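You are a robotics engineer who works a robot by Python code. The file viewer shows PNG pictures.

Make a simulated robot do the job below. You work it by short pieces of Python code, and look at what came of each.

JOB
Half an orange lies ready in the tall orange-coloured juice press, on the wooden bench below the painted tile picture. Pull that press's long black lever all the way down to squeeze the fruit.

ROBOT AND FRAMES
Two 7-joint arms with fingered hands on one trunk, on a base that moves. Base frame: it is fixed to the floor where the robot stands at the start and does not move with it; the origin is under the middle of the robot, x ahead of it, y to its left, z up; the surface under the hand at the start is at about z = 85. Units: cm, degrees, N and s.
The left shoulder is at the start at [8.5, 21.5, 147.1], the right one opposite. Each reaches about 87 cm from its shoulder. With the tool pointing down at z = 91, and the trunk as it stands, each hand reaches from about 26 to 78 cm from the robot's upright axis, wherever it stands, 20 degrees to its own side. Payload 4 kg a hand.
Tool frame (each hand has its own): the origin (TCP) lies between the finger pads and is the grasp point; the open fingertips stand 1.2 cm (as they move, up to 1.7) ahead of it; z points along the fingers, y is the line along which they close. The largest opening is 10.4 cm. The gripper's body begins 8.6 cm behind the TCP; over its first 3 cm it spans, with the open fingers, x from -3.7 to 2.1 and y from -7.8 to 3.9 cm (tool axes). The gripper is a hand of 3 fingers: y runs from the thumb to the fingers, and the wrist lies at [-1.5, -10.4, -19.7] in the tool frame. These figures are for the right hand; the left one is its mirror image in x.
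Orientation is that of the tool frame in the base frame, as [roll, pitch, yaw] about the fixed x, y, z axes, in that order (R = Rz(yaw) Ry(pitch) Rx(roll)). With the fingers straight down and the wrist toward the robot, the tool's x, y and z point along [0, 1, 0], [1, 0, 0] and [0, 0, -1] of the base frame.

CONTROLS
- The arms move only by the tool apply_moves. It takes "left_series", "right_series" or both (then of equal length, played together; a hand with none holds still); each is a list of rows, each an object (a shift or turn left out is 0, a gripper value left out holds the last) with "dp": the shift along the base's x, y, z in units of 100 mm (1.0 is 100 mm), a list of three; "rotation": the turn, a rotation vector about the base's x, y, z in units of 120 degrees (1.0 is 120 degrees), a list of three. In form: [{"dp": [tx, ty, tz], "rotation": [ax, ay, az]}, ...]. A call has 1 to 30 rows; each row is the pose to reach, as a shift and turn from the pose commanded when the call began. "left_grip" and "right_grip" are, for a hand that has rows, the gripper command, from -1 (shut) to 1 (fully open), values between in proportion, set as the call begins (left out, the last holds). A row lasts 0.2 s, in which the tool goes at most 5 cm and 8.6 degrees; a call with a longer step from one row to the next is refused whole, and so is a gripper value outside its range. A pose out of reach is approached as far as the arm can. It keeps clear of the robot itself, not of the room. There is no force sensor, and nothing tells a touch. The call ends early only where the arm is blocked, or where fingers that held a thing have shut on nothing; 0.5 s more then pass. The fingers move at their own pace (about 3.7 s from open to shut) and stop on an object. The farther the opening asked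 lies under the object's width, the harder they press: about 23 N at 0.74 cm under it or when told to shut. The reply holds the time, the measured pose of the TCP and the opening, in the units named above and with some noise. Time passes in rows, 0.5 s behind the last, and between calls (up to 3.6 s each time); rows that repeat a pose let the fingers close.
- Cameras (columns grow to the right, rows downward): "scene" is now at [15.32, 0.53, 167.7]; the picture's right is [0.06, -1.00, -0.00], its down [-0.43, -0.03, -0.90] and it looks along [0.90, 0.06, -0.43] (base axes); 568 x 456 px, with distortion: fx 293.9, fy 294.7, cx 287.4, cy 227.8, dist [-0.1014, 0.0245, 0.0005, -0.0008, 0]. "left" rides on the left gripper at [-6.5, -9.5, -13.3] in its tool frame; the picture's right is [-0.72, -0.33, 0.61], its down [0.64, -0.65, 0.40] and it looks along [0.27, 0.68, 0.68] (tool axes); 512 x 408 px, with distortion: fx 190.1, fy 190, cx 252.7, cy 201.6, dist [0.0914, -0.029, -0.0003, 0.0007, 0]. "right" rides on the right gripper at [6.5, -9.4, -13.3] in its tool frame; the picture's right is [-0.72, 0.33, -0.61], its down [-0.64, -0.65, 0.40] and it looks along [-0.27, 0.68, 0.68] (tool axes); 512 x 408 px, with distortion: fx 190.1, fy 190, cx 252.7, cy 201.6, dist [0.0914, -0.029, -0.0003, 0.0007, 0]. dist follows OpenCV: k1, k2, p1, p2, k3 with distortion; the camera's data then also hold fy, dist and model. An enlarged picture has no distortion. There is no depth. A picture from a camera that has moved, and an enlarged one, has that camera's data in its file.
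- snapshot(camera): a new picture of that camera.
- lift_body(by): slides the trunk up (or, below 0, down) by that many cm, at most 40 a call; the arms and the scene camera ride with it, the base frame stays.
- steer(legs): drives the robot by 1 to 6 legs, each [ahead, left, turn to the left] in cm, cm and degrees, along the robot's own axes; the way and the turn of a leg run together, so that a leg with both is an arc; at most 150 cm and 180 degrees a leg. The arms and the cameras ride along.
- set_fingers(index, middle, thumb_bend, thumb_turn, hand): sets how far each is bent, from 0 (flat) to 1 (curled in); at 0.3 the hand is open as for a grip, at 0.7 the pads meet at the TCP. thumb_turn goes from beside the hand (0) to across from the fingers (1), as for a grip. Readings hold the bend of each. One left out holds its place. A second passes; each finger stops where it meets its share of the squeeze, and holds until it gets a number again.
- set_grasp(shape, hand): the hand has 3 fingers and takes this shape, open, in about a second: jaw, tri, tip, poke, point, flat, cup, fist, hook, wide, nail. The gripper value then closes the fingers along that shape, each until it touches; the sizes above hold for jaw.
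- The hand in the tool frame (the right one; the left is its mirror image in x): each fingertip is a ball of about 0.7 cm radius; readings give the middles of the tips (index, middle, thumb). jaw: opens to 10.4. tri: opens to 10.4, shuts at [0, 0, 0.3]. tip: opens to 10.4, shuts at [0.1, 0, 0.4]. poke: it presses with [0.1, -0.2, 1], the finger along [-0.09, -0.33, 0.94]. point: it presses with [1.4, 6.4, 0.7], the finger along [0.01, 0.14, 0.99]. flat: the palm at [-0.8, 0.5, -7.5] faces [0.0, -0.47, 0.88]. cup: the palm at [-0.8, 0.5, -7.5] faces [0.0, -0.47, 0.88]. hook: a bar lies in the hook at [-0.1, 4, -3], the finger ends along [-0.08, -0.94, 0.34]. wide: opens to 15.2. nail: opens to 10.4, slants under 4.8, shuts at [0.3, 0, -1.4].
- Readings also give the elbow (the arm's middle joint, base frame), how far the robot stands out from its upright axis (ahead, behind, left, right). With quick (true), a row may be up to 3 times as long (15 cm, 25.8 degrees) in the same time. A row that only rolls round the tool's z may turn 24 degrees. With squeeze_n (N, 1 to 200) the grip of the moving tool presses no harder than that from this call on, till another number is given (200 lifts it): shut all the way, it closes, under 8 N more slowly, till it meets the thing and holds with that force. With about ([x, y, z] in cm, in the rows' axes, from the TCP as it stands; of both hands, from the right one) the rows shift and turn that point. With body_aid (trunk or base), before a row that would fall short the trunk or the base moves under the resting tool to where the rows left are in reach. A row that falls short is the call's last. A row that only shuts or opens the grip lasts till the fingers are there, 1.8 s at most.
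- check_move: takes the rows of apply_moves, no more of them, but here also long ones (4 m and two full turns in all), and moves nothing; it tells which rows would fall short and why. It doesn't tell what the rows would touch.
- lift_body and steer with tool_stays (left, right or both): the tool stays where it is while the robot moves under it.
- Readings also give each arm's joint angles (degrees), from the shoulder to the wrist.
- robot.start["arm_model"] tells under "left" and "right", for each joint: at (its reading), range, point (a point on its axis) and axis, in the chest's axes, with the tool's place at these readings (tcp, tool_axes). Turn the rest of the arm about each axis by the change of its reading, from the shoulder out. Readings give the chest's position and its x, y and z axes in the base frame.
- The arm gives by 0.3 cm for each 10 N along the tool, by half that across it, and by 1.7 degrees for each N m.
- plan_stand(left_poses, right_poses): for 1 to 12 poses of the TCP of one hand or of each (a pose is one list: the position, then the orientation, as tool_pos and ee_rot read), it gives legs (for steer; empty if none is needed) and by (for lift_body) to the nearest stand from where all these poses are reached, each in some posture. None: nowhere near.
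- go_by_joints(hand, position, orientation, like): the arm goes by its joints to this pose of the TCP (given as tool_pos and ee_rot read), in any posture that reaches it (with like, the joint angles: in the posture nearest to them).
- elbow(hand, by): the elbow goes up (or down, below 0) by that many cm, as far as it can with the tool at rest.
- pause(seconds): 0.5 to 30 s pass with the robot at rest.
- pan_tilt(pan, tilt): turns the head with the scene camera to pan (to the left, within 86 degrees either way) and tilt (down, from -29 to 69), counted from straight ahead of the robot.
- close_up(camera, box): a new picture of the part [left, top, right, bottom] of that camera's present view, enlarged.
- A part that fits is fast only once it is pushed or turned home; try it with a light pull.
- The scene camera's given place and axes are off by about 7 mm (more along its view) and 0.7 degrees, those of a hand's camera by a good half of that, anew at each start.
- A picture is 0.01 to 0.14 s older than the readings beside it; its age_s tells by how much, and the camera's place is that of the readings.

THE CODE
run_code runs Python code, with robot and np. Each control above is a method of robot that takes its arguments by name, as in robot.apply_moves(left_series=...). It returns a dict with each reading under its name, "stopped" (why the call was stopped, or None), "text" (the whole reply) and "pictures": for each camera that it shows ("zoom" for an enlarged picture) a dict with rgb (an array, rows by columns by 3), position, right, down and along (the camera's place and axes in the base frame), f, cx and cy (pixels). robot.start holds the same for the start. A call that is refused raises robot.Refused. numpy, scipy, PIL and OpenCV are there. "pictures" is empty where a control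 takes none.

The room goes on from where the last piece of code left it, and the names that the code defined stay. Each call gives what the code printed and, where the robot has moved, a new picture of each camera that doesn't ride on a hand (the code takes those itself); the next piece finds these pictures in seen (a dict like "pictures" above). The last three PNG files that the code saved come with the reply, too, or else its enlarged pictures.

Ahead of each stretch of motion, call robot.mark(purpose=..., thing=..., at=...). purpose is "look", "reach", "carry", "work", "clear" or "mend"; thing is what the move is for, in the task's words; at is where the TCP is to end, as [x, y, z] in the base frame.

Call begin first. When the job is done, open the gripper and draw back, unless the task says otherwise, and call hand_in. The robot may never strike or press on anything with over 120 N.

Request:
begin()

```text
The code runs in /workdir/runs/start0.
t: 0.0
left_tool_pos: [42.76, 11.27, 172.77]
left_ee_rot: [-179.9, 0.1, 90.1]
left_opening: 10.36
left_shape: jaw
left_bend: [0.3, 0.3, 0.3, 0.97]
left_fingertips: [[-0.54, 5.72, 0.35], [1.08, 5.89, 0.33], [0.02, -5.93, 0.25]]
left_joint angles: [132.6, 60.4, -58.3, 83.0, 100.4, -115.3, 56.7]
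left_elbow: [25.76, 35.28, 170.39]
right_tool_pos: [56.0, -28.8, 168.13]
right_ee_rot: [-180.0, -0.1, 90.0]
right_opening: 10.34
right_shape: jaw
right_bend: [0.3, 0.3, 0.3, 0.97]
right_fingertips: [[0.6, 5.77, 0.26], [-1.04, 5.94, 0.34], [-0.09, -5.86, 0.23]]
right_joint angles: [111.1, 67.6, -47.2, 70.0, 82.5, -109.6, 26.7]
right_elbow: [28.95, -41.12, 162.91]
trunk travel left (down, up): [-85.2, 8.8]
robot x, y, heading: [0.21, 0.11, 0.1]
stands out: [63.7, 34.6, 42.8, 48.5]
chest position: [0.29, -0.05, 143.63]
chest axes: [[1.0, 0.0, -0.0024], [0.0, 1.0, 0.0006], [0.0024, -0.0006, 1.0]]
head pan, tilt: [3.6, 25.3]
at 0 s; pictures: scene
```

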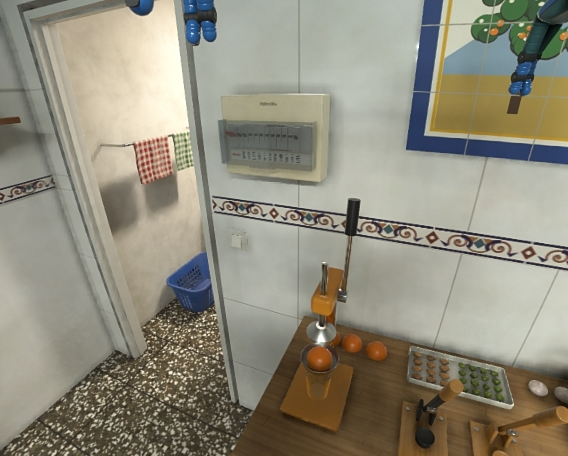

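```python
from PIL import Image
import json
print(robot.start.keys())
print(robot.start['arm_model'])
s=robot.snapshot(camera='scene')
p=s['pictures']['scene']
print({k:v for k,v in p.items() if k!='rgb'})
P0=p
Image.fromarray(p['rgb']).resize((1420,1140),Image.LANCZOS).save('s0.png')
z=robot.close_up(camera='scene',box=[240,185,430,445])
Z0=z['pictures']['zoom']
print({k:v for k,v in Z0.items() if k!='rgb'}, Z0['rgb'].shape)
Image.fromarray(Z0['rgb']).save('z0.png')
r=robot.snapshot(camera='right')
R0=r['pictures']['right']
Image.fromarray(R0['rgb']).resize((1024,816),Image.LANCZOS).save('r0.png')
print({k:v for k,v in R0.items() if k!='rgb'})
```

```text
dict_keys(['stopped', 'text', 't', 'left_tool_pos', 'left_ee_rot', 'left_opening', 'left_shape', 'left_bend', 'left_fingertips', 'left_joint angles', 'left_elbow', 'right_tool_pos', 'right_ee_rot', 'right_opening', 'right_shape', 'right_bend', 'right_fingertips', 'right_joint angles', 'right_elbow', 'trunk travel left (down, up)', 'robot x, y, heading', 'stands out', 'chest position', 'chest axes', 'head pan, tilt', 'pictures', 'arm_model'])
{'left': {'at': [132.6, 60.4, -58.33, 82.99, 100.42, -115.32, 56.7], 'range': [[-66.0, 170.0], [-23.0, 147.0], [-147.0, 147.0], [2.0, 144.0], [-164.0, 164.0], [-115.0, 115.0], [-172.0, 172.0]], 'point': [[6.66, 15.58, 0.09], [8.17, 21.56, 3.41], [13.31, 26.44, 9.88], [25.51, 35.37, 26.69], [28.47, 29.46, 35.06], [31.45, 13.03, 49.02], [34.78, 13.03, 44.64]], 'axis': [[0.0007, -0.9555, -0.295], [-0.6786, -0.2171, 0.7017], [-0.5349, -0.5087, -0.6746], [0.8419, -0.2526, -0.4769], [-0.1369, 0.7548, -0.6415], [-0.6657, -0.5497, -0.5047], [-0.6046, 0.0008, 0.7966]], 'slides': [False, False, False, False, False, False, False], 'tcp': [41.97, 11.5, 29.33], 'tool_axes': [[-0.0002, 1.0, -0.0011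], [1.0, 0.0002, 0.0035], [0.0035, -0.0011, -1.0]]}, 'right': {'at': [111.08, 67.64, -47.21, 69.97, 82.47, -109.56, 26.74], 'range': [[-66.0, 170.0], [-23.0, 147.0], [-147.0, 147.0], [2.0, 144.0], [-164.0, 164.0], [-115.0, 115.0], [-172.0, 172.0]], 'point': [[6.66, -15.42, 0.11], [8.58, -21.59, 2.81], [14.28, -28.01, 7.11], [28.41, -40.9, 19.14], [34.58, -39.17, 27.67], [44.77, -29.96, 44.55], [48.09, -29.96, 40.17]], 'axis': [[-0.0007, -0.9552, 0.2961], [0.3618, -0.2762, -0.8904], [0.593, -0.6688, 0.4485], [-0.7542, -0.2662, 0.6003], [0.4681, 0.4232, 0.7758], [0.3578, -0.8935, 0.2715], [0.6046, 0.0001, -0.7965]], 'slides': [False, False, False, False, False, False, False], 'tcp': [55.28, -28.44, 24.86], 'tool_axes': [[0.0007, 1.0, 0.0007], [1.0, -0.0007, 0.0035], [0.0035, 0.0007, -1.0]]}}
{'position': array([ 15.32,   0.53, 167.7 ]), 'right': array([ 6.27e-02, -9.98e-01, -7.00e-04]), 'down': array([-0.4282, -0.0263, -0.9033]), 'along': array([ 0.9015,  0.057 , -0.429 ]), 'f': 293.9, 'cx': 287.4, 'cy': 227.8, 'fy': 294.7, 'dist': array([-0.1014,  0.0245,  0.0005, -0.0008,  0.    ]), 'model': 'radial', 'age_s': 0.017}
{'position': array([ 15.32,   0.53, 167.7 ]), 'right': array([ 6.27e-02, -9.98e-01, -7.00e-04]), 'down': array([-0.4282, -0.0263, -0.9033]), 'along': array([ 0.9015,  0.057 , -0.429 ]), 'f': 480.7, 'cx': 198.9, 'cy': 71.6, 'age_s': 0.017} (453, 568, 3)
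{'position': array([ 46.59, -22.15, 181.51]), 'right': array([ 0.3272, -0.7204,  0.6116]), 'down': array([-0.6536, -0.6399, -0.4042]), 'along': array([ 0.6825, -0.2675, -0.6802]), 'f': 190.1, 'cx': 252.7, 'cy': 201.6, 'fy': 190.0, 'dist': array([ 0.0914, -0.029 , -0.0003,  0.0007,  0.    ]), 'model': 'radial', 'age_s': 0.021}
at 0 s; pictures: s0.png, z0.png, r0.png
```

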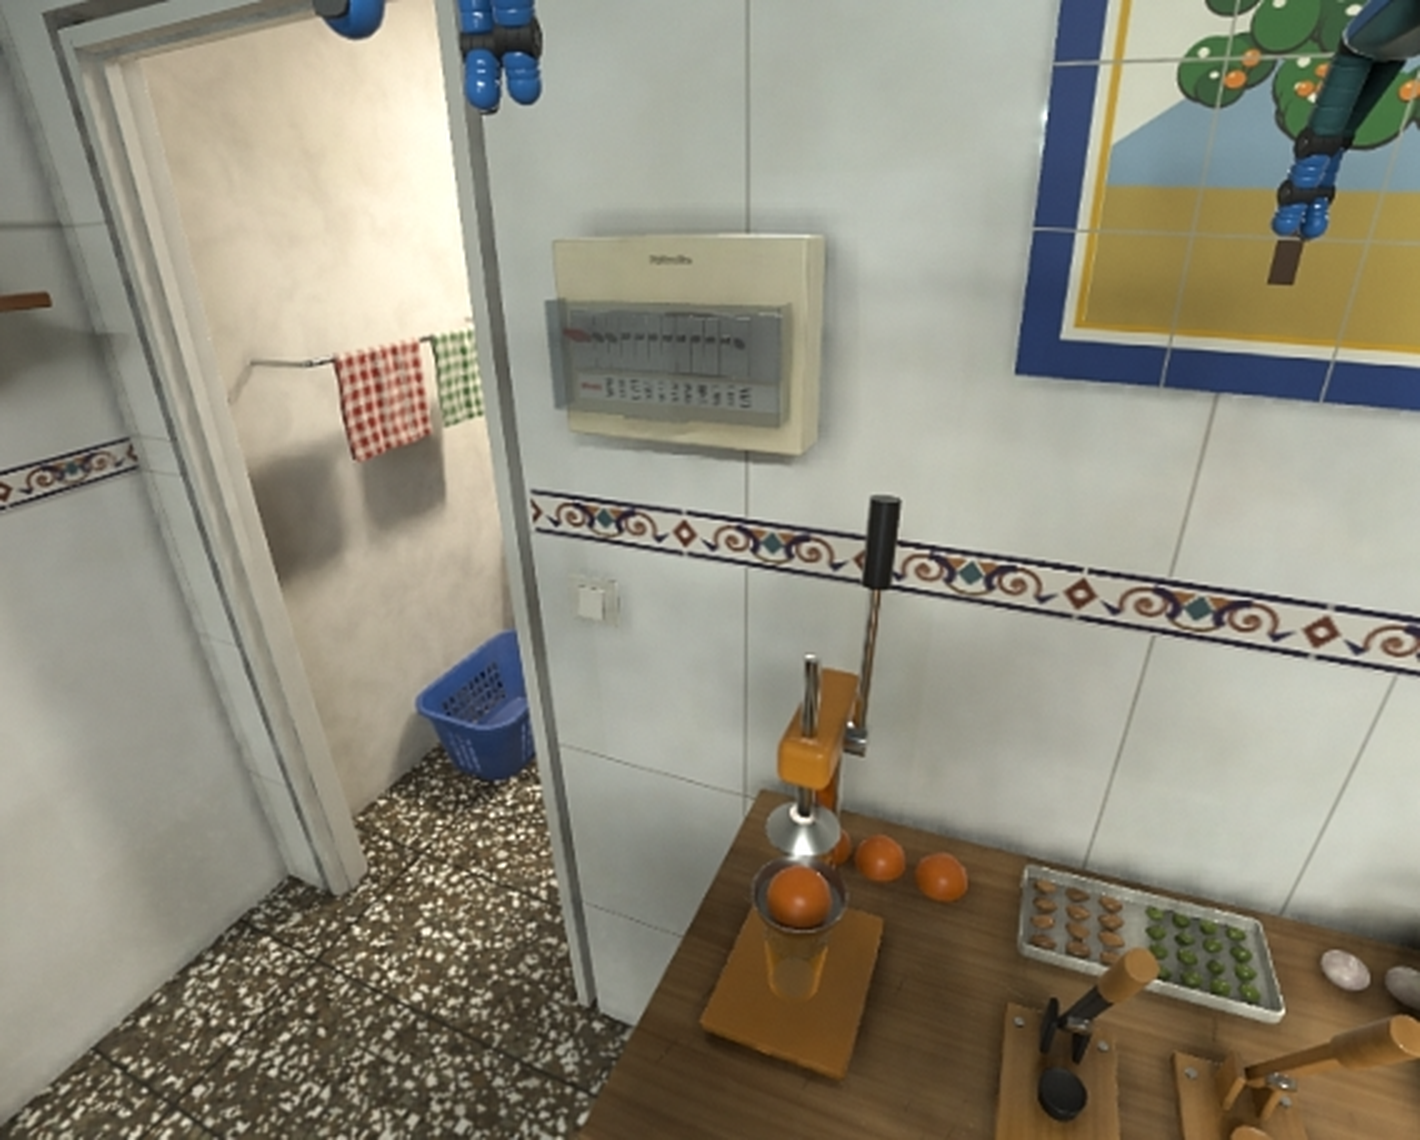

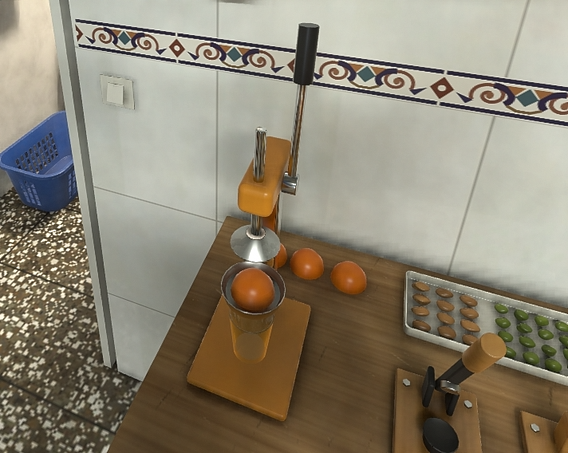

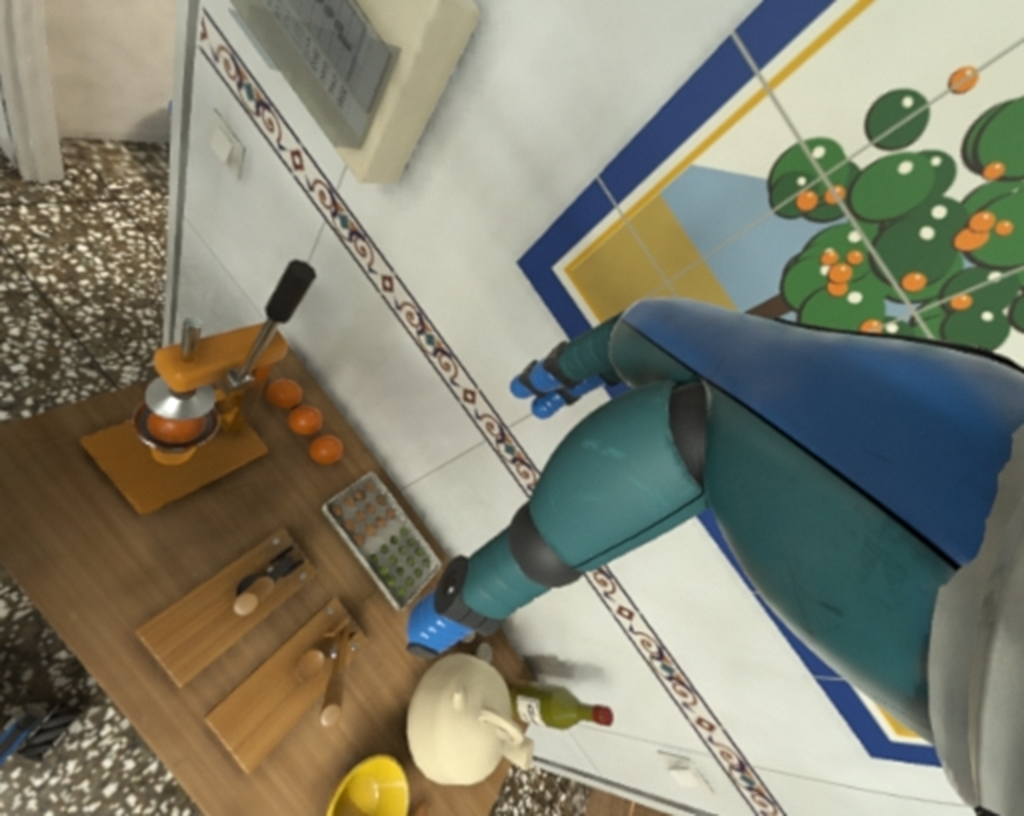

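```python
def cu(cam,box,name,scale=2):
    z=robot.close_up(camera=cam,box=box)['pictures']['zoom']
    h,w=z['rgb'].shape[:2]
    Image.fromarray(z['rgb']).resize((w*scale,h*scale),Image.LANCZOS).save(name)
    print(name,(w,h),{k:v for k,v in z.items() if k!='rgb'})
    return z
ZS=cu('scene',[275,190,415,330],'zs.png')
ZR=cu('right',[30,115,190,265],'zr.png')
L0=robot.snapshot(camera='left')['pictures']['left']
Image.fromarray(L0['rgb']).resize((1024,816),Image.LANCZOS).save('l0.png')
print({k:v for k,v in L0.items() if k!='rgb'})
```

```text
zs.png (568, 453) {'position': array([ 15.32,   0.53, 167.7 ]), 'right': array([ 6.27e-02, -9.98e-01, -7.00e-04]), 'down': array([-0.4282, -0.0263, -0.9033]), 'along': array([ 0.9015,  0.057 , -0.429 ]), 'f': 926.8, 'cx': 95.9, 'cy': 121.4, 'age_s': 0.017}
zr.png (512, 410) {'position': array([ 46.59, -22.15, 181.51]), 'right': array([ 0.3272, -0.7204,  0.6116]), 'down': array([-0.6536, -0.6399, -0.4042]), 'along': array([ 0.6825, -0.2675, -0.6802]), 'f': 530.3, 'cx': 632.6, 'cy': 235.7, 'age_s': 0.021}
{'position': array([ 33.46,   4.82, 185.9 ]), 'right': array([-0.3277, -0.7188, -0.6131]), 'down': array([-0.6536,  0.6411, -0.4023]), 'along': array([ 0.6823,  0.2689, -0.6799]), 'f': 190.1, 'cx': 252.7, 'cy': 201.6, 'fy': 190.0, 'dist': array([ 0.0914, -0.029 , -0.0003,  0.0007,  0.    ]), 'model': 'radial', 'age_s': 0.043}
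at 0 s; pictures: zs.png, zr.png, l0.png
```

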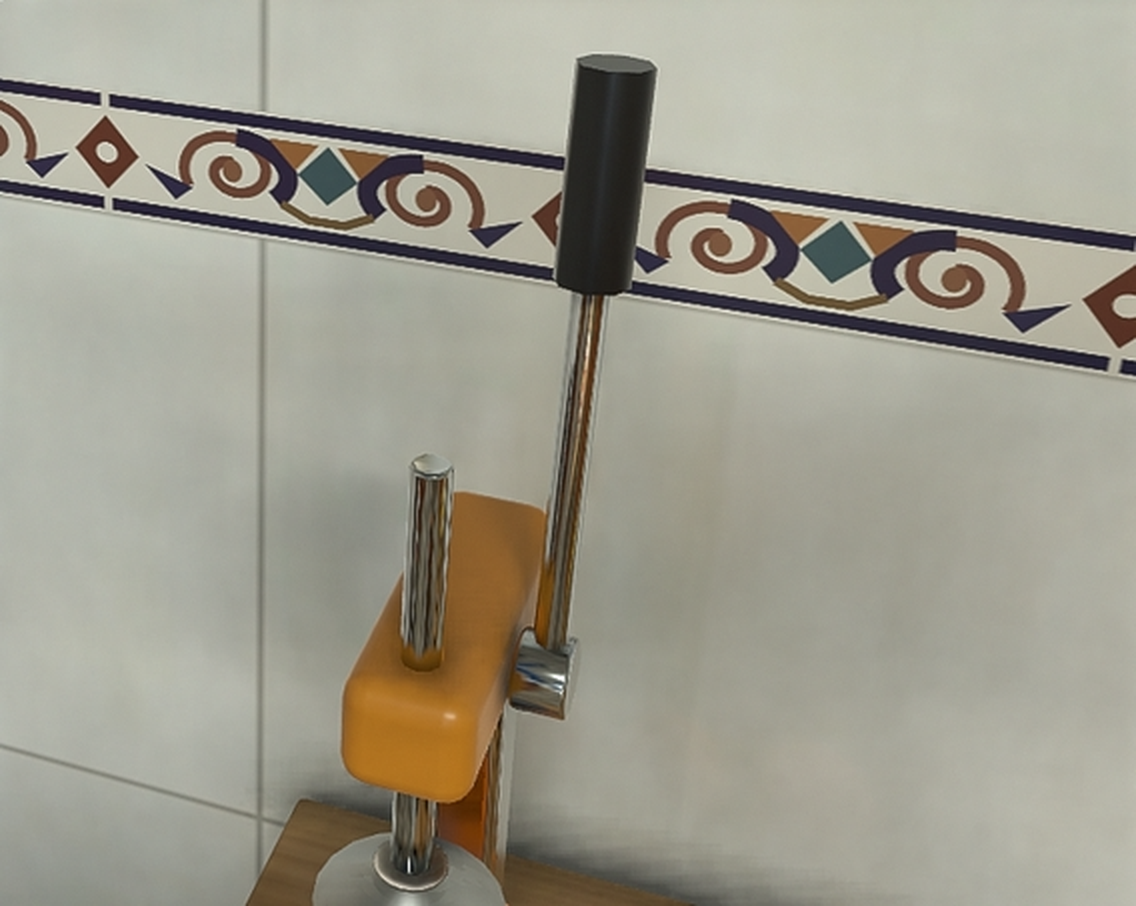

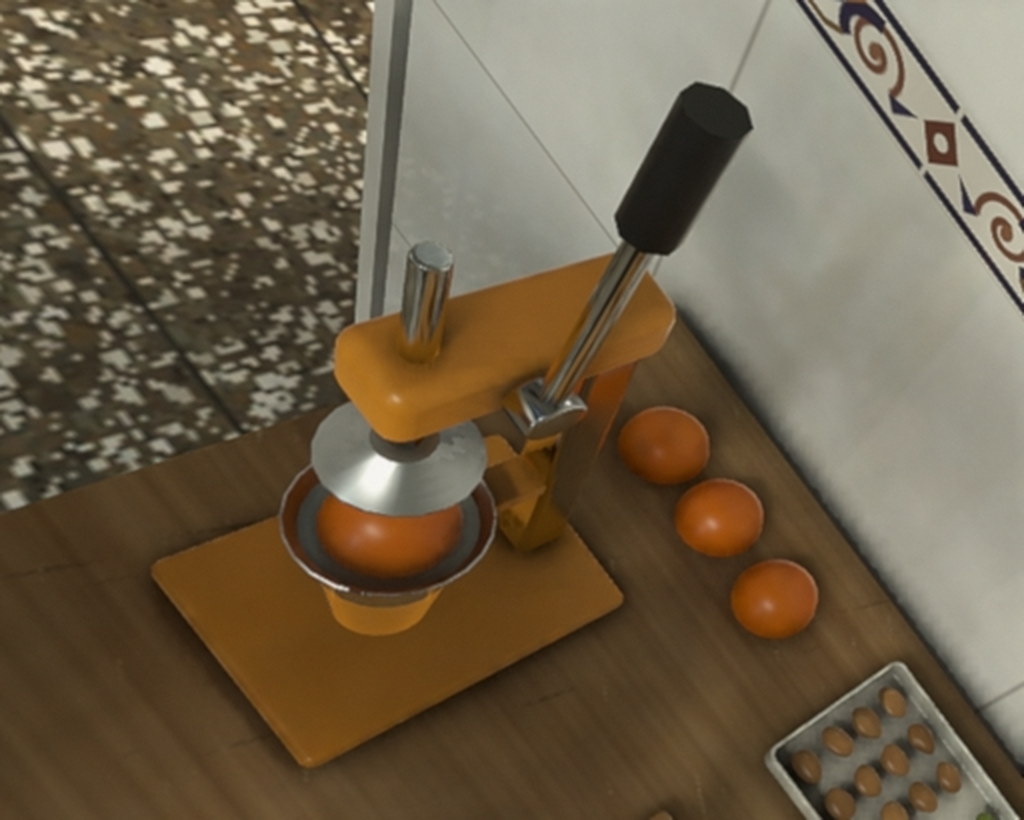

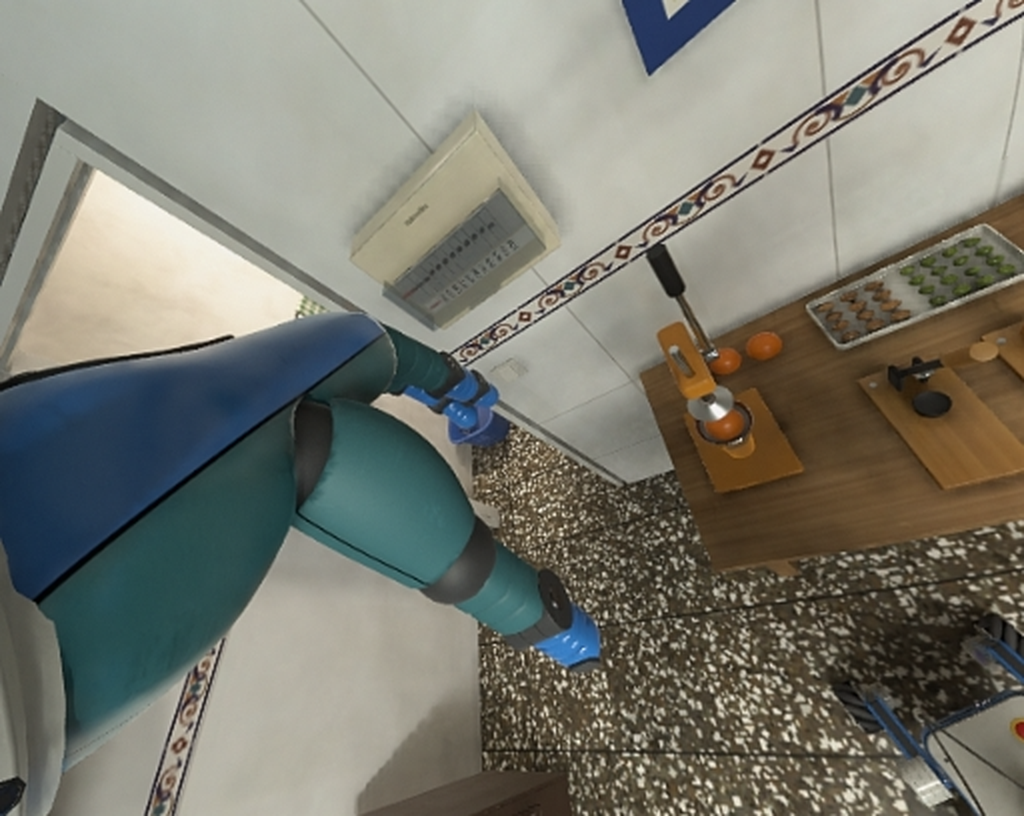

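```python
ZL=cu('left',[295,112,435,252],'zl.png')
ZS2=cu('scene',[255,300,395,440],'zs2.png')
ZS3=cu('scene',[305,255,375,325],'zs3.png')
```

```text
zl.png (512, 410) {'position': array([ 33.46,   4.82, 185.9 ]), 'right': array([-0.3277, -0.7188, -0.6131]), 'down': array([-0.6536,  0.6411, -0.4023]), 'along': array([ 0.6823,  0.2689, -0.6799]), 'f': 566.2, 'cx': -62.2, 'cy': 260.9, 'age_s': 0.043}
zs2.png (568, 453) {'position': array([ 15.32,   0.53, 167.7 ]), 'right': array([ 6.27e-02, -9.98e-01, -7.00e-04]), 'down': array([-0.4282, -0.0263, -0.9033]), 'along': array([ 0.9015,  0.057 , -0.429 ]), 'f': 871.1, 'cx': 164.1, 'cy': -214.9, 'age_s': 0.017}
zs3.png (568, 453) {'position': array([ 15.32,   0.53, 167.7 ]), 'right': array([ 6.27e-02, -9.98e-01, -7.00e-04]), 'down': array([-0.4282, -0.0263, -0.9033]), 'along': array([ 0.9015,  0.057 , -0.429 ]), 'f': 1858.3, 'cx': -54.5, 'cy': -172.0, 'age_s': 0.017}
at 0 s; pictures: zl.png, zs2.png, zs3.png
```

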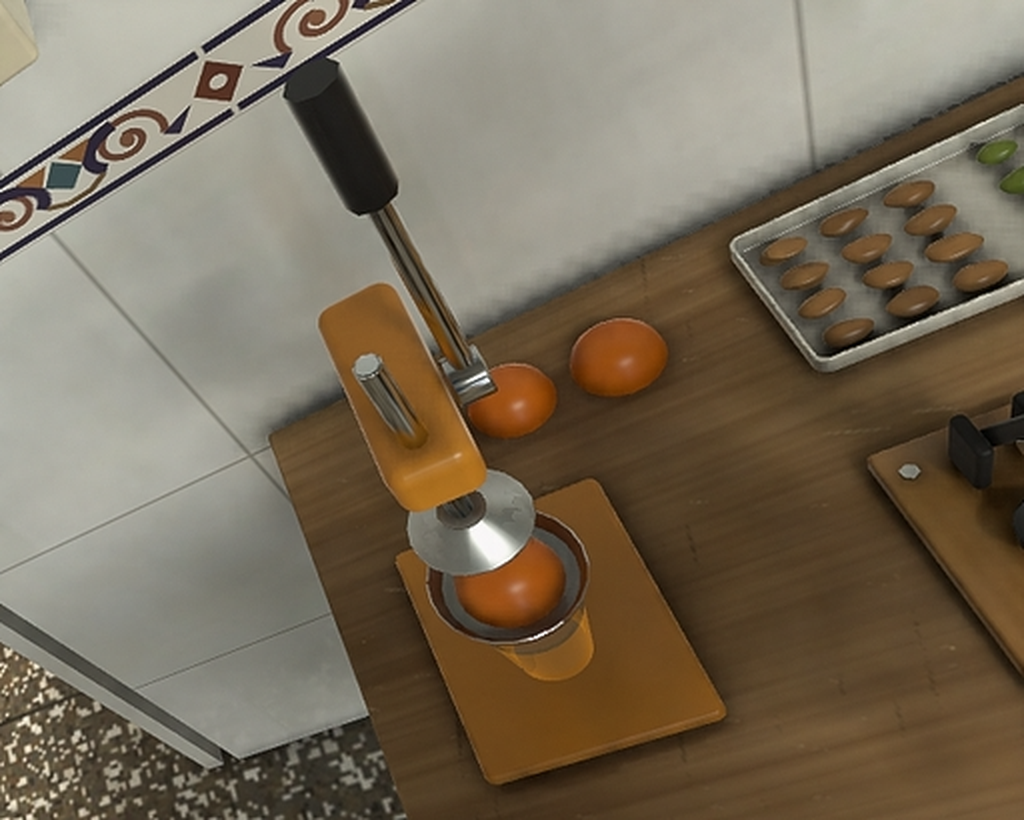

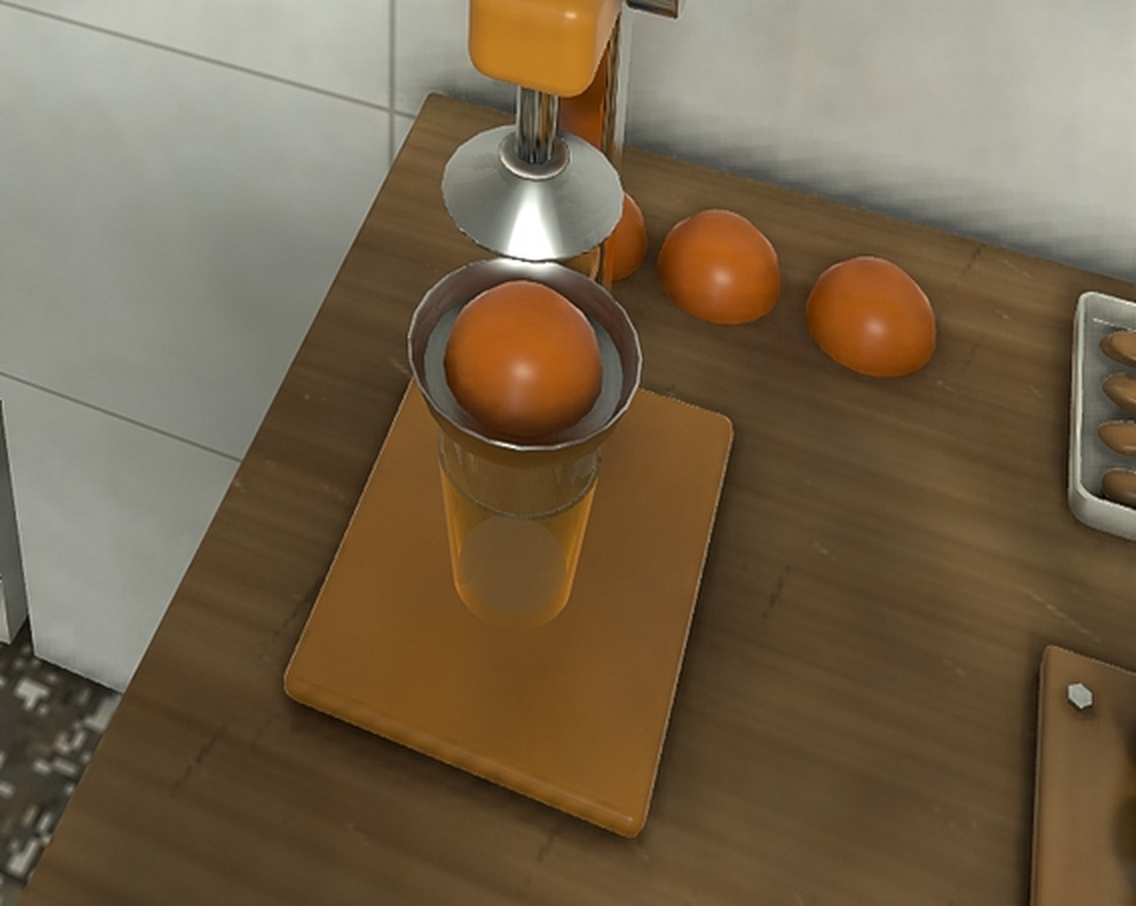

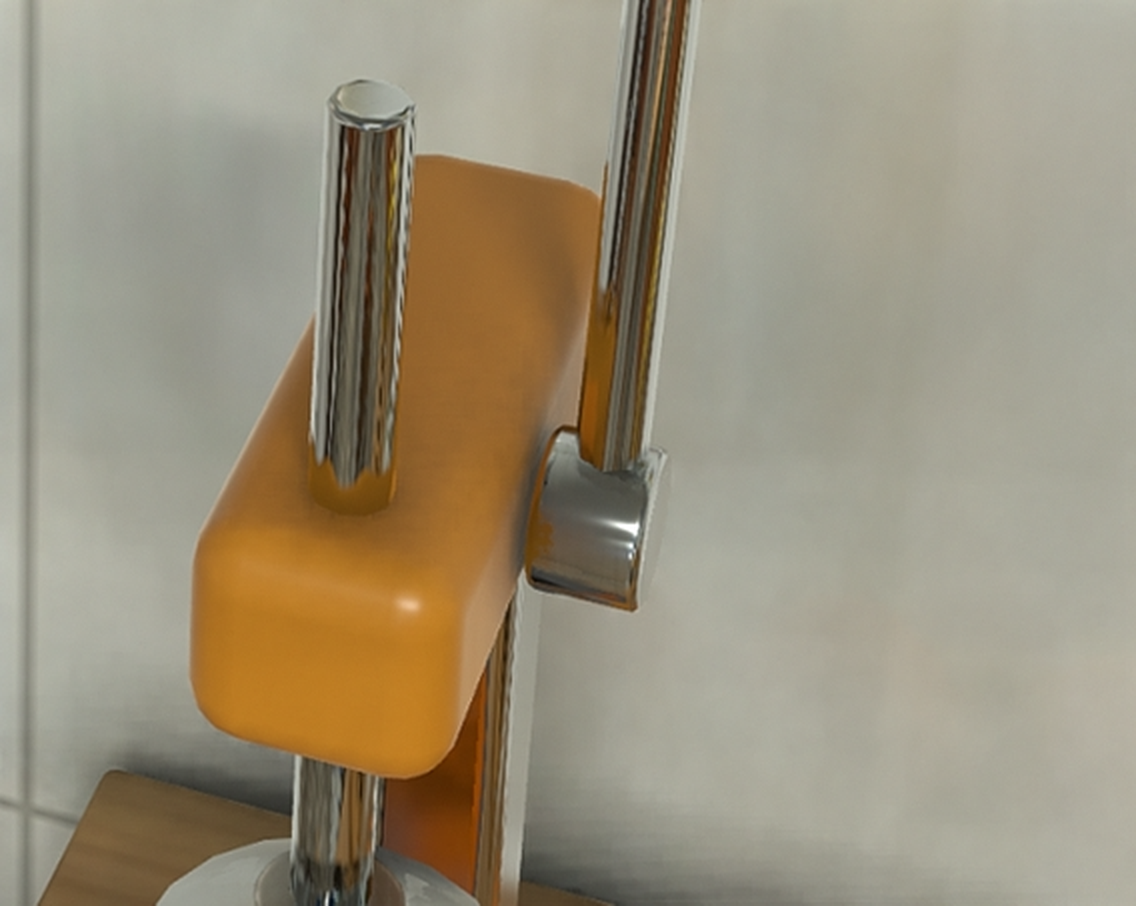

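```python
import cv2
def ray(p,u,v,sc=2):
    u=(u+0.5)/sc-0.5; v=(v+0.5)/sc-0.5
    if 'dist' in p:
        K=np.array([[p['f'],0,p['cx']],[0,p['fy'],p['cy']],[0,0,1]])
        x,y=cv2.undistortPoints(np.array([[[u,v]]],float),K,np.array(p['dist'],float))[0,0]
    else:
        x=(u-p['cx'])/p['f'];y=(v-p['cy'])/p['f']
    d=np.array(p['along'])+x*np.array(p['right'])+y*np.array(p['down'])
    return np.array(p['position'],float),d/np.linalg.norm(d)
def tri(*obs):
    A=np.zeros((3,3));b=np.zeros(3);rs=[ray(*o) for o in obs]
    for o,d in rs:
        M=np.eye(3)-np.outer(d,d);A+=M;b+=M@o
    x=np.linalg.solve(A,b)
    return x,[round(float(np.linalg.norm(np.cross(x-o,d))),2) for o,d in rs]
def proj(p,X,sc=2):
    d=np.array(X,float)-p['position']
    x=d@p['right']/(d@p['along']);y=d@p['down']/(d@p['along'])
    fy=p['f']
    if 'dist' in p:
        k1,k2,p1,p2,k3=p['dist'];r2=x*x+y*y;g=1+k1*r2+k2*r2*r2
        x,y=x*g+2*p1*x*y+p2*(r2+2*x*x),y*g+p1*(r2+2*y*y)+2*p2*x*y;fy=p['fy']
    return np.array([(p['f']*x+p['cx']+.5)*sc-.5,(fy*y+p['cy']+.5)*sc-.5])
def onz(p,u,v,z,sc=2):
    o,d=ray(p,u,v,sc);return o+d*(z-o[2])/d[2]
np.set_printoptions(precision=2,suppress=True)
pts={'htop':[(ZS,616,64),(ZR,715,111),(ZL,313,79)],
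'hbot':[(ZS,594,283),(ZR,647,230),(ZL,372,193)],
'hubend':[(ZS,571,678),(ZR,556,420),(ZL,486,372)],
'rodfoot':[(ZS,551,643),(ZR,553,393),(ZL,461,362)],
'ramtop':[(ZS,431,465),(ZR,430,256),(ZL,367,366)],
'ramfoot':[(ZS,422,660),(ZR,419,349),(ZL,412,436)],
'FL':[(ZS2,284,685),(ZR,150,568),(ZL,490,780)],
'FR':[(ZS2,642,828),(ZR,306,764),(ZL,726,712)],
'BR':[(ZS2,735,417),(ZR,625,597),(ZL,595,477)],
'benchBL':[(ZS2,430,93),(ZL,269,436)],
'or3':[(ZS2,871,317),(ZR,773,599),(ZL,619,357)],
}
T={}
for k,v in pts.items():
    T[k],e=tri(*v);print(k,T[k],e)
    if len(v)==3: print('     ',tri(v[0],v[1])[0],tri(v[1],v[2])[0],tri(v[0],v[2])[0])
d=T['BR']-T['FR'];print(np.degrees(np.arctan2(d[1],d[0])),np.linalg.norm(d))
d=T['FL']-T['FR'];print(np.degrees(np.arctan2(d[1],d[0])),np.linalg.norm(d))
d=T['htop']-T['rodfoot'];print(d,np.linalg.norm(d))
for uv in [(716,572),(1020,520),(641,372),(1020,196)]: print(onz(L0,*uv,85))
```

```text
htop [ 76.26  -9.32 146.15] [0.88, 0.57, 0.53]
      [ 75.94  -9.6  146.52] [ 76.65  -8.86 145.9 ] [ 76.58  -9.61 145.69]
hbot [ 75.4   -9.05 138.26] [1.02, 0.65, 0.54]
      [ 75.06  -9.35 138.68] [ 75.75  -8.53 138.05] [ 75.93  -9.44 137.56]
hubend [ 73.2   -9.23 122.46] [1.12, 0.89, 0.64]
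      [ 73.14  -9.51 122.88] [ 73.64  -8.67 121.96] [ 73.    -9.54 122.15]
rodfoot [ 73.79  -8.45 123.72] [1.12, 0.84, 0.51]
      [ 73.62  -8.71 124.13] [ 74.06  -7.9  123.61] [ 74.11  -8.88 122.92]
ramtop [ 71.1   -3.43 133.1 ] [0.92, 0.64, 0.49]
      [ 70.94  -3.71 133.45] [ 71.36  -2.93 132.9 ] [ 71.32  -3.7  132.56]
ramfoot [ 71.26  -3.46 124.64] [1.04, 0.75, 0.46]
      [ 71.08  -3.74 125.02] [ 71.46  -2.94 124.62] [ 71.71  -3.82 123.75]
FL [65.14  6.71 88.33] [1.06, 0.88, 0.39]
      [65.1   6.47 88.73] [65.25  7.19 88.62] [65.49  6.44 86.87]
FR [60.04 -8.66 88.69] [1.28, 1.15, 0.42]
      [60.07 -8.84 89.04] [60.24 -8.07 89.05] [60.22 -9.26 87.18]
BR [ 79.86 -15.25  89.29] [1.37, 1.24, 0.65]
      [ 79.88 -15.47  89.74] [ 80.26 -14.62  88.97] [ 79.69 -15.74  88.69]
benchBL [104.08   0.49  87.61] [0.98, 0.98]
or3 [ 87.06 -23.79  88.97] [1.37, 1.09, 0.57]
      [ 86.86 -23.97  89.56] [ 87.45 -23.19  88.75] [ 87.42 -24.48  87.81]
-18.37964640034985 20.895681275561536
71.66799239868446 16.200698116153912
[ 2.47 -0.87 22.42] 22.576298739769772
[53.02 18.52 85.  ]
[ 38.82 -24.34  85.  ]
[106.16   0.57  85.  ]
[ 82.17 -73.1   85.  ]
at 0 s; pictures: none, as the robot has not moved
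```

```python
from scipy.spatial.transform import Rotation as Rot, Slerp
def RE(e): return Rot.from_euler('xyz',e,degrees=True)
yaw=np.radians(-18.4)
U=np.array([np.cos(yaw),np.sin(yaw),0]); A=np.array([-np.sin(yaw),np.cos(yaw),0]); Zv=np.array([0,0,1.])
PIV=np.array([73.7,-8.1,122.1]); TH0=-6.6; RG=20.0
def grasp_pose(th,phi,hl,piv=None,rg=None):
    piv=PIV if piv is None else piv; rg=RG if rg is None else rg
    t=np.radians(th);f=np.radians(phi)
    d=np.cos(t)*Zv-np.sin(t)*U      # along lever
    n=np.sin(t)*Zv+np.cos(t)*U      # against the motion
    y=np.cos(f)*n+np.sin(f)*A; z=np.cos(f)*A-np.sin(f)*n
    M=np.stack([d,y,z],1)
    return piv+rg*d-M@np.array(hl,float), Rot.from_matrix(M)
cur_p=np.array(robot.start['right_tool_pos']);cur_R=RE(robot.start['right_ee_rot'])
def rows_of(poses,p0=None,R0_=None):
    p0=cur_p if p0 is None else p0; R0_=cur_R if R0_ is None else R0_
    return [{'dp':((p-p0)/10).tolist(),'rotation':((R*R0_.inv()).as_rotvec(degrees=True)/120).tolist()} for p,R in poses]
for phi in (0,10,20,30):
    poses=[grasp_pose(TH0,phi,[0,0,6]),grasp_pose(TH0,phi,[0,0.3,-4])]+[grasp_pose(t,phi,[0,0.3,-4]) for t in range(10,141,10)]
    r=robot.check_move(right_series=rows_of(poses))
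    print(phi,poses[0][0],poses[0][1].as_euler('xyz',degrees=True));print(r['text'])
print(tri((ZS2,533,193),(ZR,398,455),(ZL,471,521)))
print(tri((ZS2,525,354),(ZR,388,520),(ZL,508,575)))
```

```text
0 [ 73.99 -14.52 141.97] [-90.  -83.4 -18.4]
right hand would fall short: row 15, 16 (row 15: the arm is stretched; short by 3.7 cm and 11.0 degrees; the last pose is in reach with the trunk moved by -25.0 cm; with body_aid the robot looks for a place from which the rows are in reach)
right fingertips at the last pose, as now bent (base frame): [[58.4, 1.8, 110.0], [59.4, 1.5, 111.4], [67.2, -1.3, 103.0]]
10 [ 75.   -14.76 141.85] [-80.  -83.4 -18.4]
right hand would fall short: row 15, 16 (row 15: the arm is stretched; short by 0.4 cm and 1.0 degrees; the last pose is in reach with the trunk moved by -20.0 cm; with body_aid the robot looks for a place from which the rows are in reach)
right fingertips at the last pose, as now bent (base frame): [[59.3, 2.4, 109.5], [60.3, 2.2, 110.8], [67.3, -2.5, 102.5]]
20 [ 76.04 -14.82 141.73] [-70.  -83.4 -18.4]
right hand would fall short: row 16 (row 16: joint 7 at its end (1 is at the shoulder); short by 0.4 cm and 1.0 degrees; the last pose is in reach with the trunk moved by -10.0 cm; with body_aid the robot looks for a place from which the rows are in reach)
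right fingertips at the last pose, as now bent (base frame): [[60.2, 2.9, 108.9], [61.2, 2.6, 110.2], [67.2, -3.8, 102.3]]
30 [ 77.07 -14.7  141.62] [-60.  -83.4 -18.4]
every row is in reach
right fingertips at the last pose, as now bent (base frame): [[61.2, 3.1, 108.2], [62.2, 2.9, 109.5], [67.0, -5.1, 102.1]]
(array([ 70.78,  -3.53, 113.1 ]), [1.08, 0.85, 0.42])
(array([ 70.6 ,  -3.6 , 103.88]), [1.12, 0.91, 0.38])
at 0 s; pictures: scene
```

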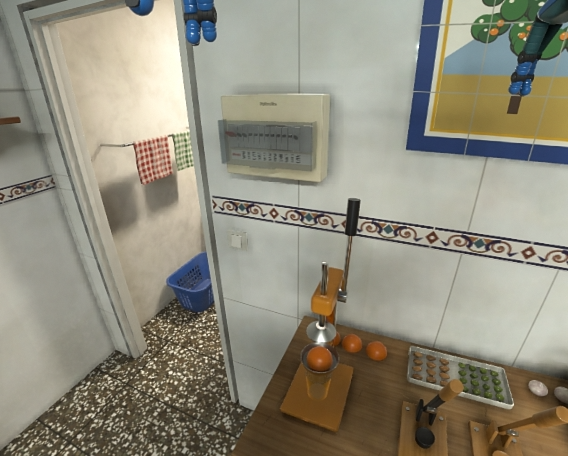

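```python
PHI=28
def play(poses,**kw):
    global cur_p,cur_R,last
    ps=[(cur_p,cur_R)]+list(poses)
    print('max step',max(np.linalg.norm(b[0]-a[0]) for a,b in zip(ps,ps[1:])).round(2),max(np.degrees((b[1]*a[1].inv()).magnitude()) for a,b in zip(ps,ps[1:])).round(2))
    r=robot.apply_moves(right_series=rows_of(poses),**kw)
    cur_p,cur_R=poses[-1]; last=r
    mp=np.array(r['right_tool_pos']);mR=RE(r['right_ee_rot'])
    print('stopped',r['stopped'],'t',r['t'],'pos',mp,'err',mp-cur_p,'rot err',(mR*cur_R.inv()).as_rotvec(degrees=True))
    for k in ('right_opening','right_bend','right_fingertips','right_joint angles','right_elbow','chest position'): print(k,r[k])
    return r
pg,Rg=grasp_pose(TH0,PHI,[0,0,6])
zt=Rg.as_matrix()[:,2]
c0=cur_p;c3=pg;c1=c0+(c3-c0)*0.3+np.array([0,-3,0]);c2=c3-zt*10+np.array([-1,0,2])
sl=Slerp([0,1],Rot.concatenate([cur_R,Rg]))
N=18;poses=[]
for i in range(1,N+1):
    t=i/N;s=t*t*(3-2*t)
    poses.append(((1-s)**3*c0+3*s*(1-s)**2*c1+3*s*s*(1-s)*c2+s**3*c3,sl(s)))
ck=robot.check_move(right_series=rows_of(poses));print(ck['text'])
if 'every row' in ck['text']:
    robot.mark(purpose='reach',thing="the juice press's long black lever",at=grasp_pose(TH0,PHI,[0,0.3,-4])[0].tolist())
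    r=play(poses,right_grip=1)
    R1=robot.snapshot(camera='right')['pictures']['right']
    Image.fromarray(R1['rgb']).resize((1024,816),Image.LANCZOS).save('r1.png')
    print({k:v for k,v in R1.items() if k!='rgb'})
    for k in ('htop','hbot','hubend','ramtop'): print(k,proj(R1,T[k]))
    ZS4=cu('scene',[320,160,480,290],'zs4.png')
```

```text
every row is in reach
right fingertips at the last pose, as now bent (base frame): [[82.5, -13.2, 141.8], [82.4, -13.0, 140.1], [70.9, -15.3, 142.4]]
max step 3.73 7.72
stopped None t 4.9 pos [ 76.7  -14.56 141.87] err [-0.16  0.18  0.23] rot err [-0.    0.11 -0.2 ]
right_opening 10.38
right_bend [0.3, 0.3, 0.3, 0.97]
right_fingertips [[0.6, 5.77, 0.26], [-1.04, 5.94, 0.34], [-0.09, -5.86, 0.23]]
right_joint angles [62.5, 35.9, -19.6, 41.8, 126.7, -61.5, 19.8]
right_elbow [37.44, -34.74, 136.38]
chest position [0.37, 0.04, 143.57]
{'position': array([ 70.19, -29.45, 148.51]), 'right': array([ 0.34, -0.52, -0.78]), 'down': array([-0.77,  0.31, -0.55]), 'along': array([ 0.53,  0.79, -0.3 ]), 'f': 190.1, 'cx': 252.7, 'cy': 201.6, 'fy': 190.0, 'dist': array([ 0.09, -0.03, -0.  ,  0.  ,  0.  ]), 'model': 'radial', 'age_s': 0.029}
htop [377.64 460.23]
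hbot [490.06 543.55]
hubend [675.41 691.44]
ramtop [486.31 646.59]
zs4.png (568, 453) {'position': array([ 15.39,   0.55, 167.63]), 'right': array([ 0.06, -1.  , -0.  ]), 'down': array([-0.43, -0.03, -0.9 ]), 'along': array([ 0.9 ,  0.06, -0.43]), 'f': 978.3, 'cx': -107.5, 'cy': 236.7, 'age_s': 0.025}
at 5 s; pictures: scene, r1.png, zs4.png
```

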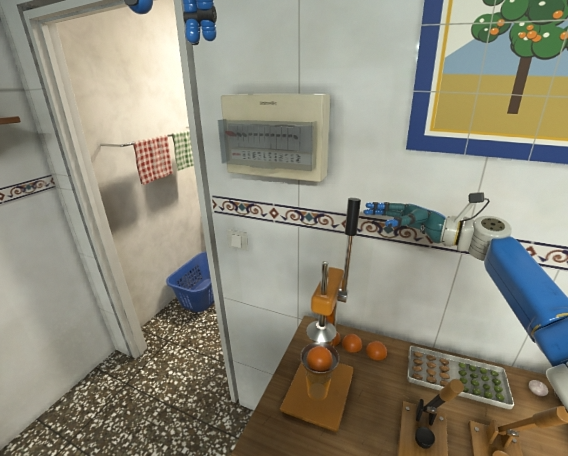

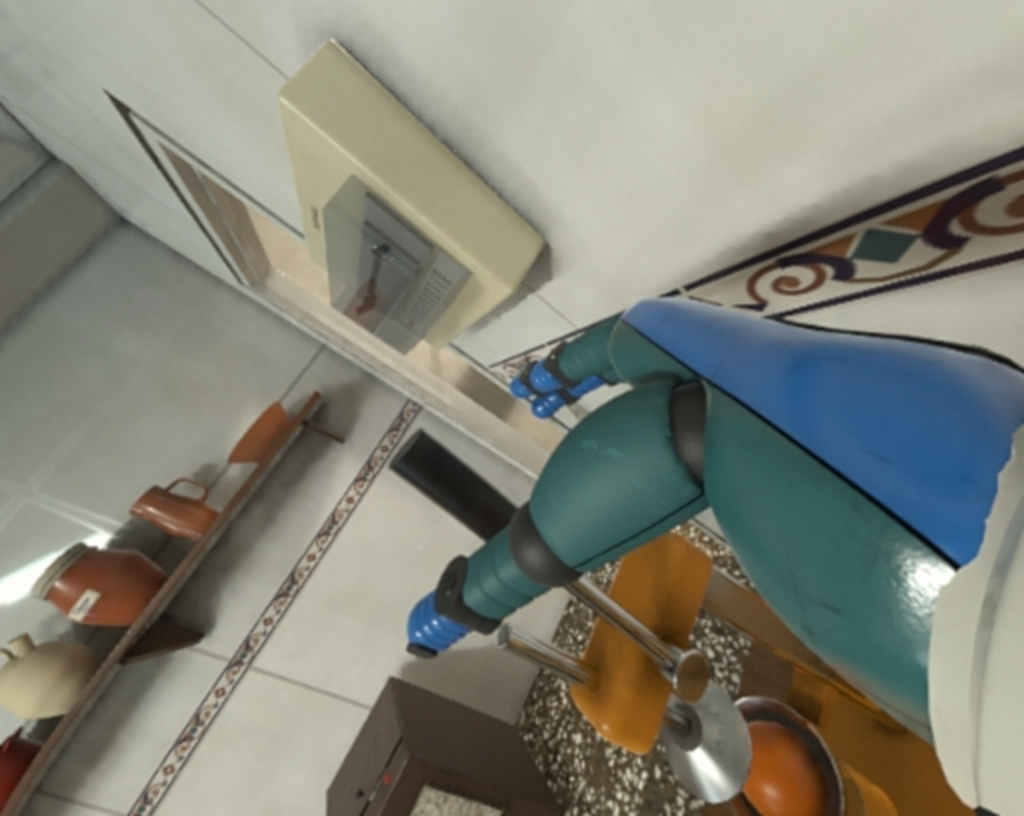

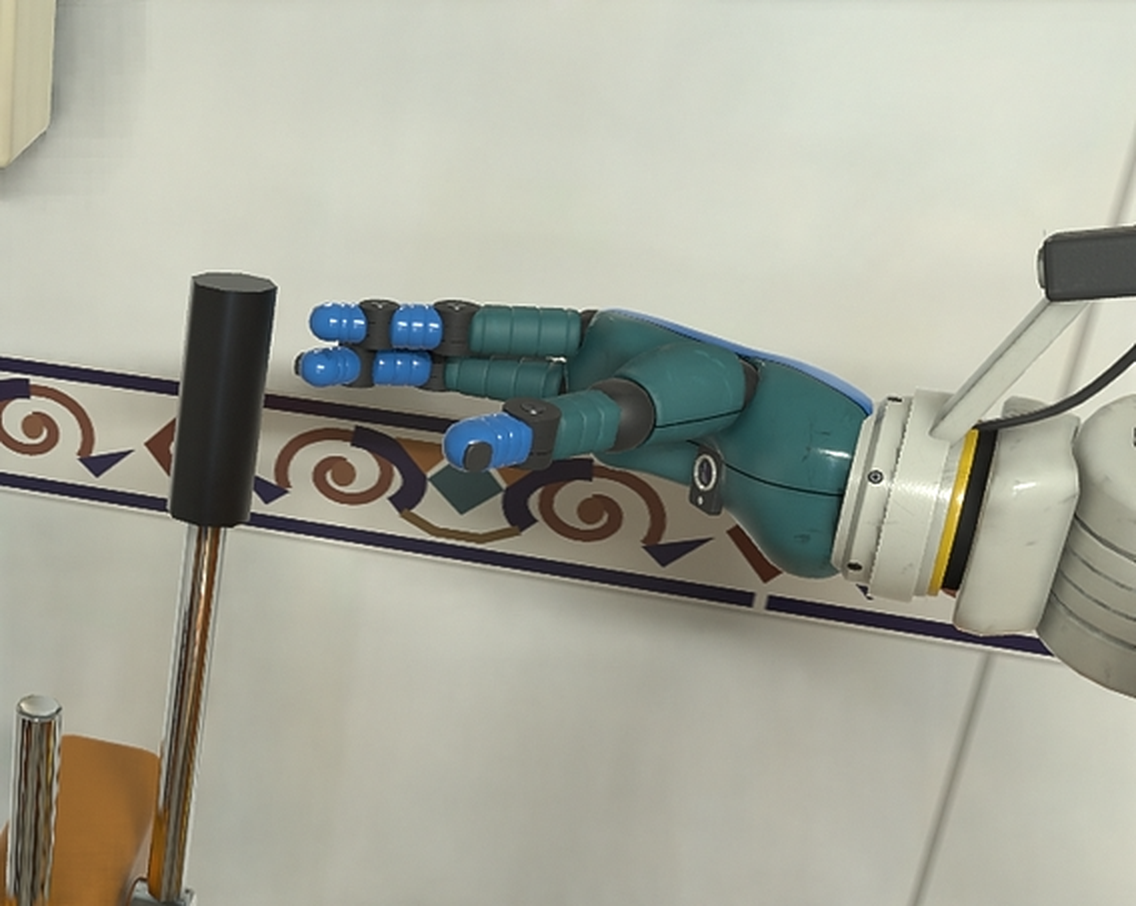

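```python
ZR1=cu('right',[180,180,380,400],'zr1.png')
ZR2=cu('right',[300,300,400,400],'zr2.png')
ZL1=cu('left',[300,40,460,200],'zl1.png')
mp=np.array(last['right_tool_pos']);mR=RE(last['right_ee_rot'])
tips1=[mp+mR.apply(t) for t in last['right_fingertips']]
for t in tips1: print(t,proj(ZS4,t),proj(ZR1,t),proj(ZL1,t))
```

```text
zr1.png (512, 410) {'position': array([ 70.19, -29.45, 148.51]), 'right': array([ 0.34, -0.52, -0.78]), 'down': array([-0.77,  0.31, -0.55]), 'along': array([ 0.53,  0.79, -0.3 ]), 'f': 373.3, 'cx': 205.7, 'cy': 42.2, 'age_s': 0.029}
zr2.png (512, 410) {'position': array([ 70.19, -29.45, 148.51]), 'right': array([ 0.34, -0.52, -0.78]), 'down': array([-0.77,  0.31, -0.55]), 'along': array([ 0.53,  0.79, -0.3 ]), 'f': 833.7, 'cx': -147.5, 'cy': -409.7, 'age_s': 0.029}
zl1.png (512, 410) {'position': array([ 33.43,   4.82, 185.89]), 'right': array([-0.33, -0.72, -0.61]), 'down': array([-0.65,  0.64, -0.4 ]), 'along': array([ 0.68,  0.27, -0.68]), 'f': 511.0, 'cx': -65.9, 'cy': 413.3, 'age_s': 0.018}
[ 82.38 -13.37 141.88] [287.06 333.06] [443.59  58.31] [288.31 371.82]
[ 82.36 -13.21 140.24] [277.62 375.3 ] [483.27  92.41] [295.63 394.02]
[ 70.91 -15.3  142.4 ] [415.58 454.95] [278.35 488.5 ] [461.07 416.9 ]
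at 5 s; pictures: zr1.png, zr2.png, zl1.png
```

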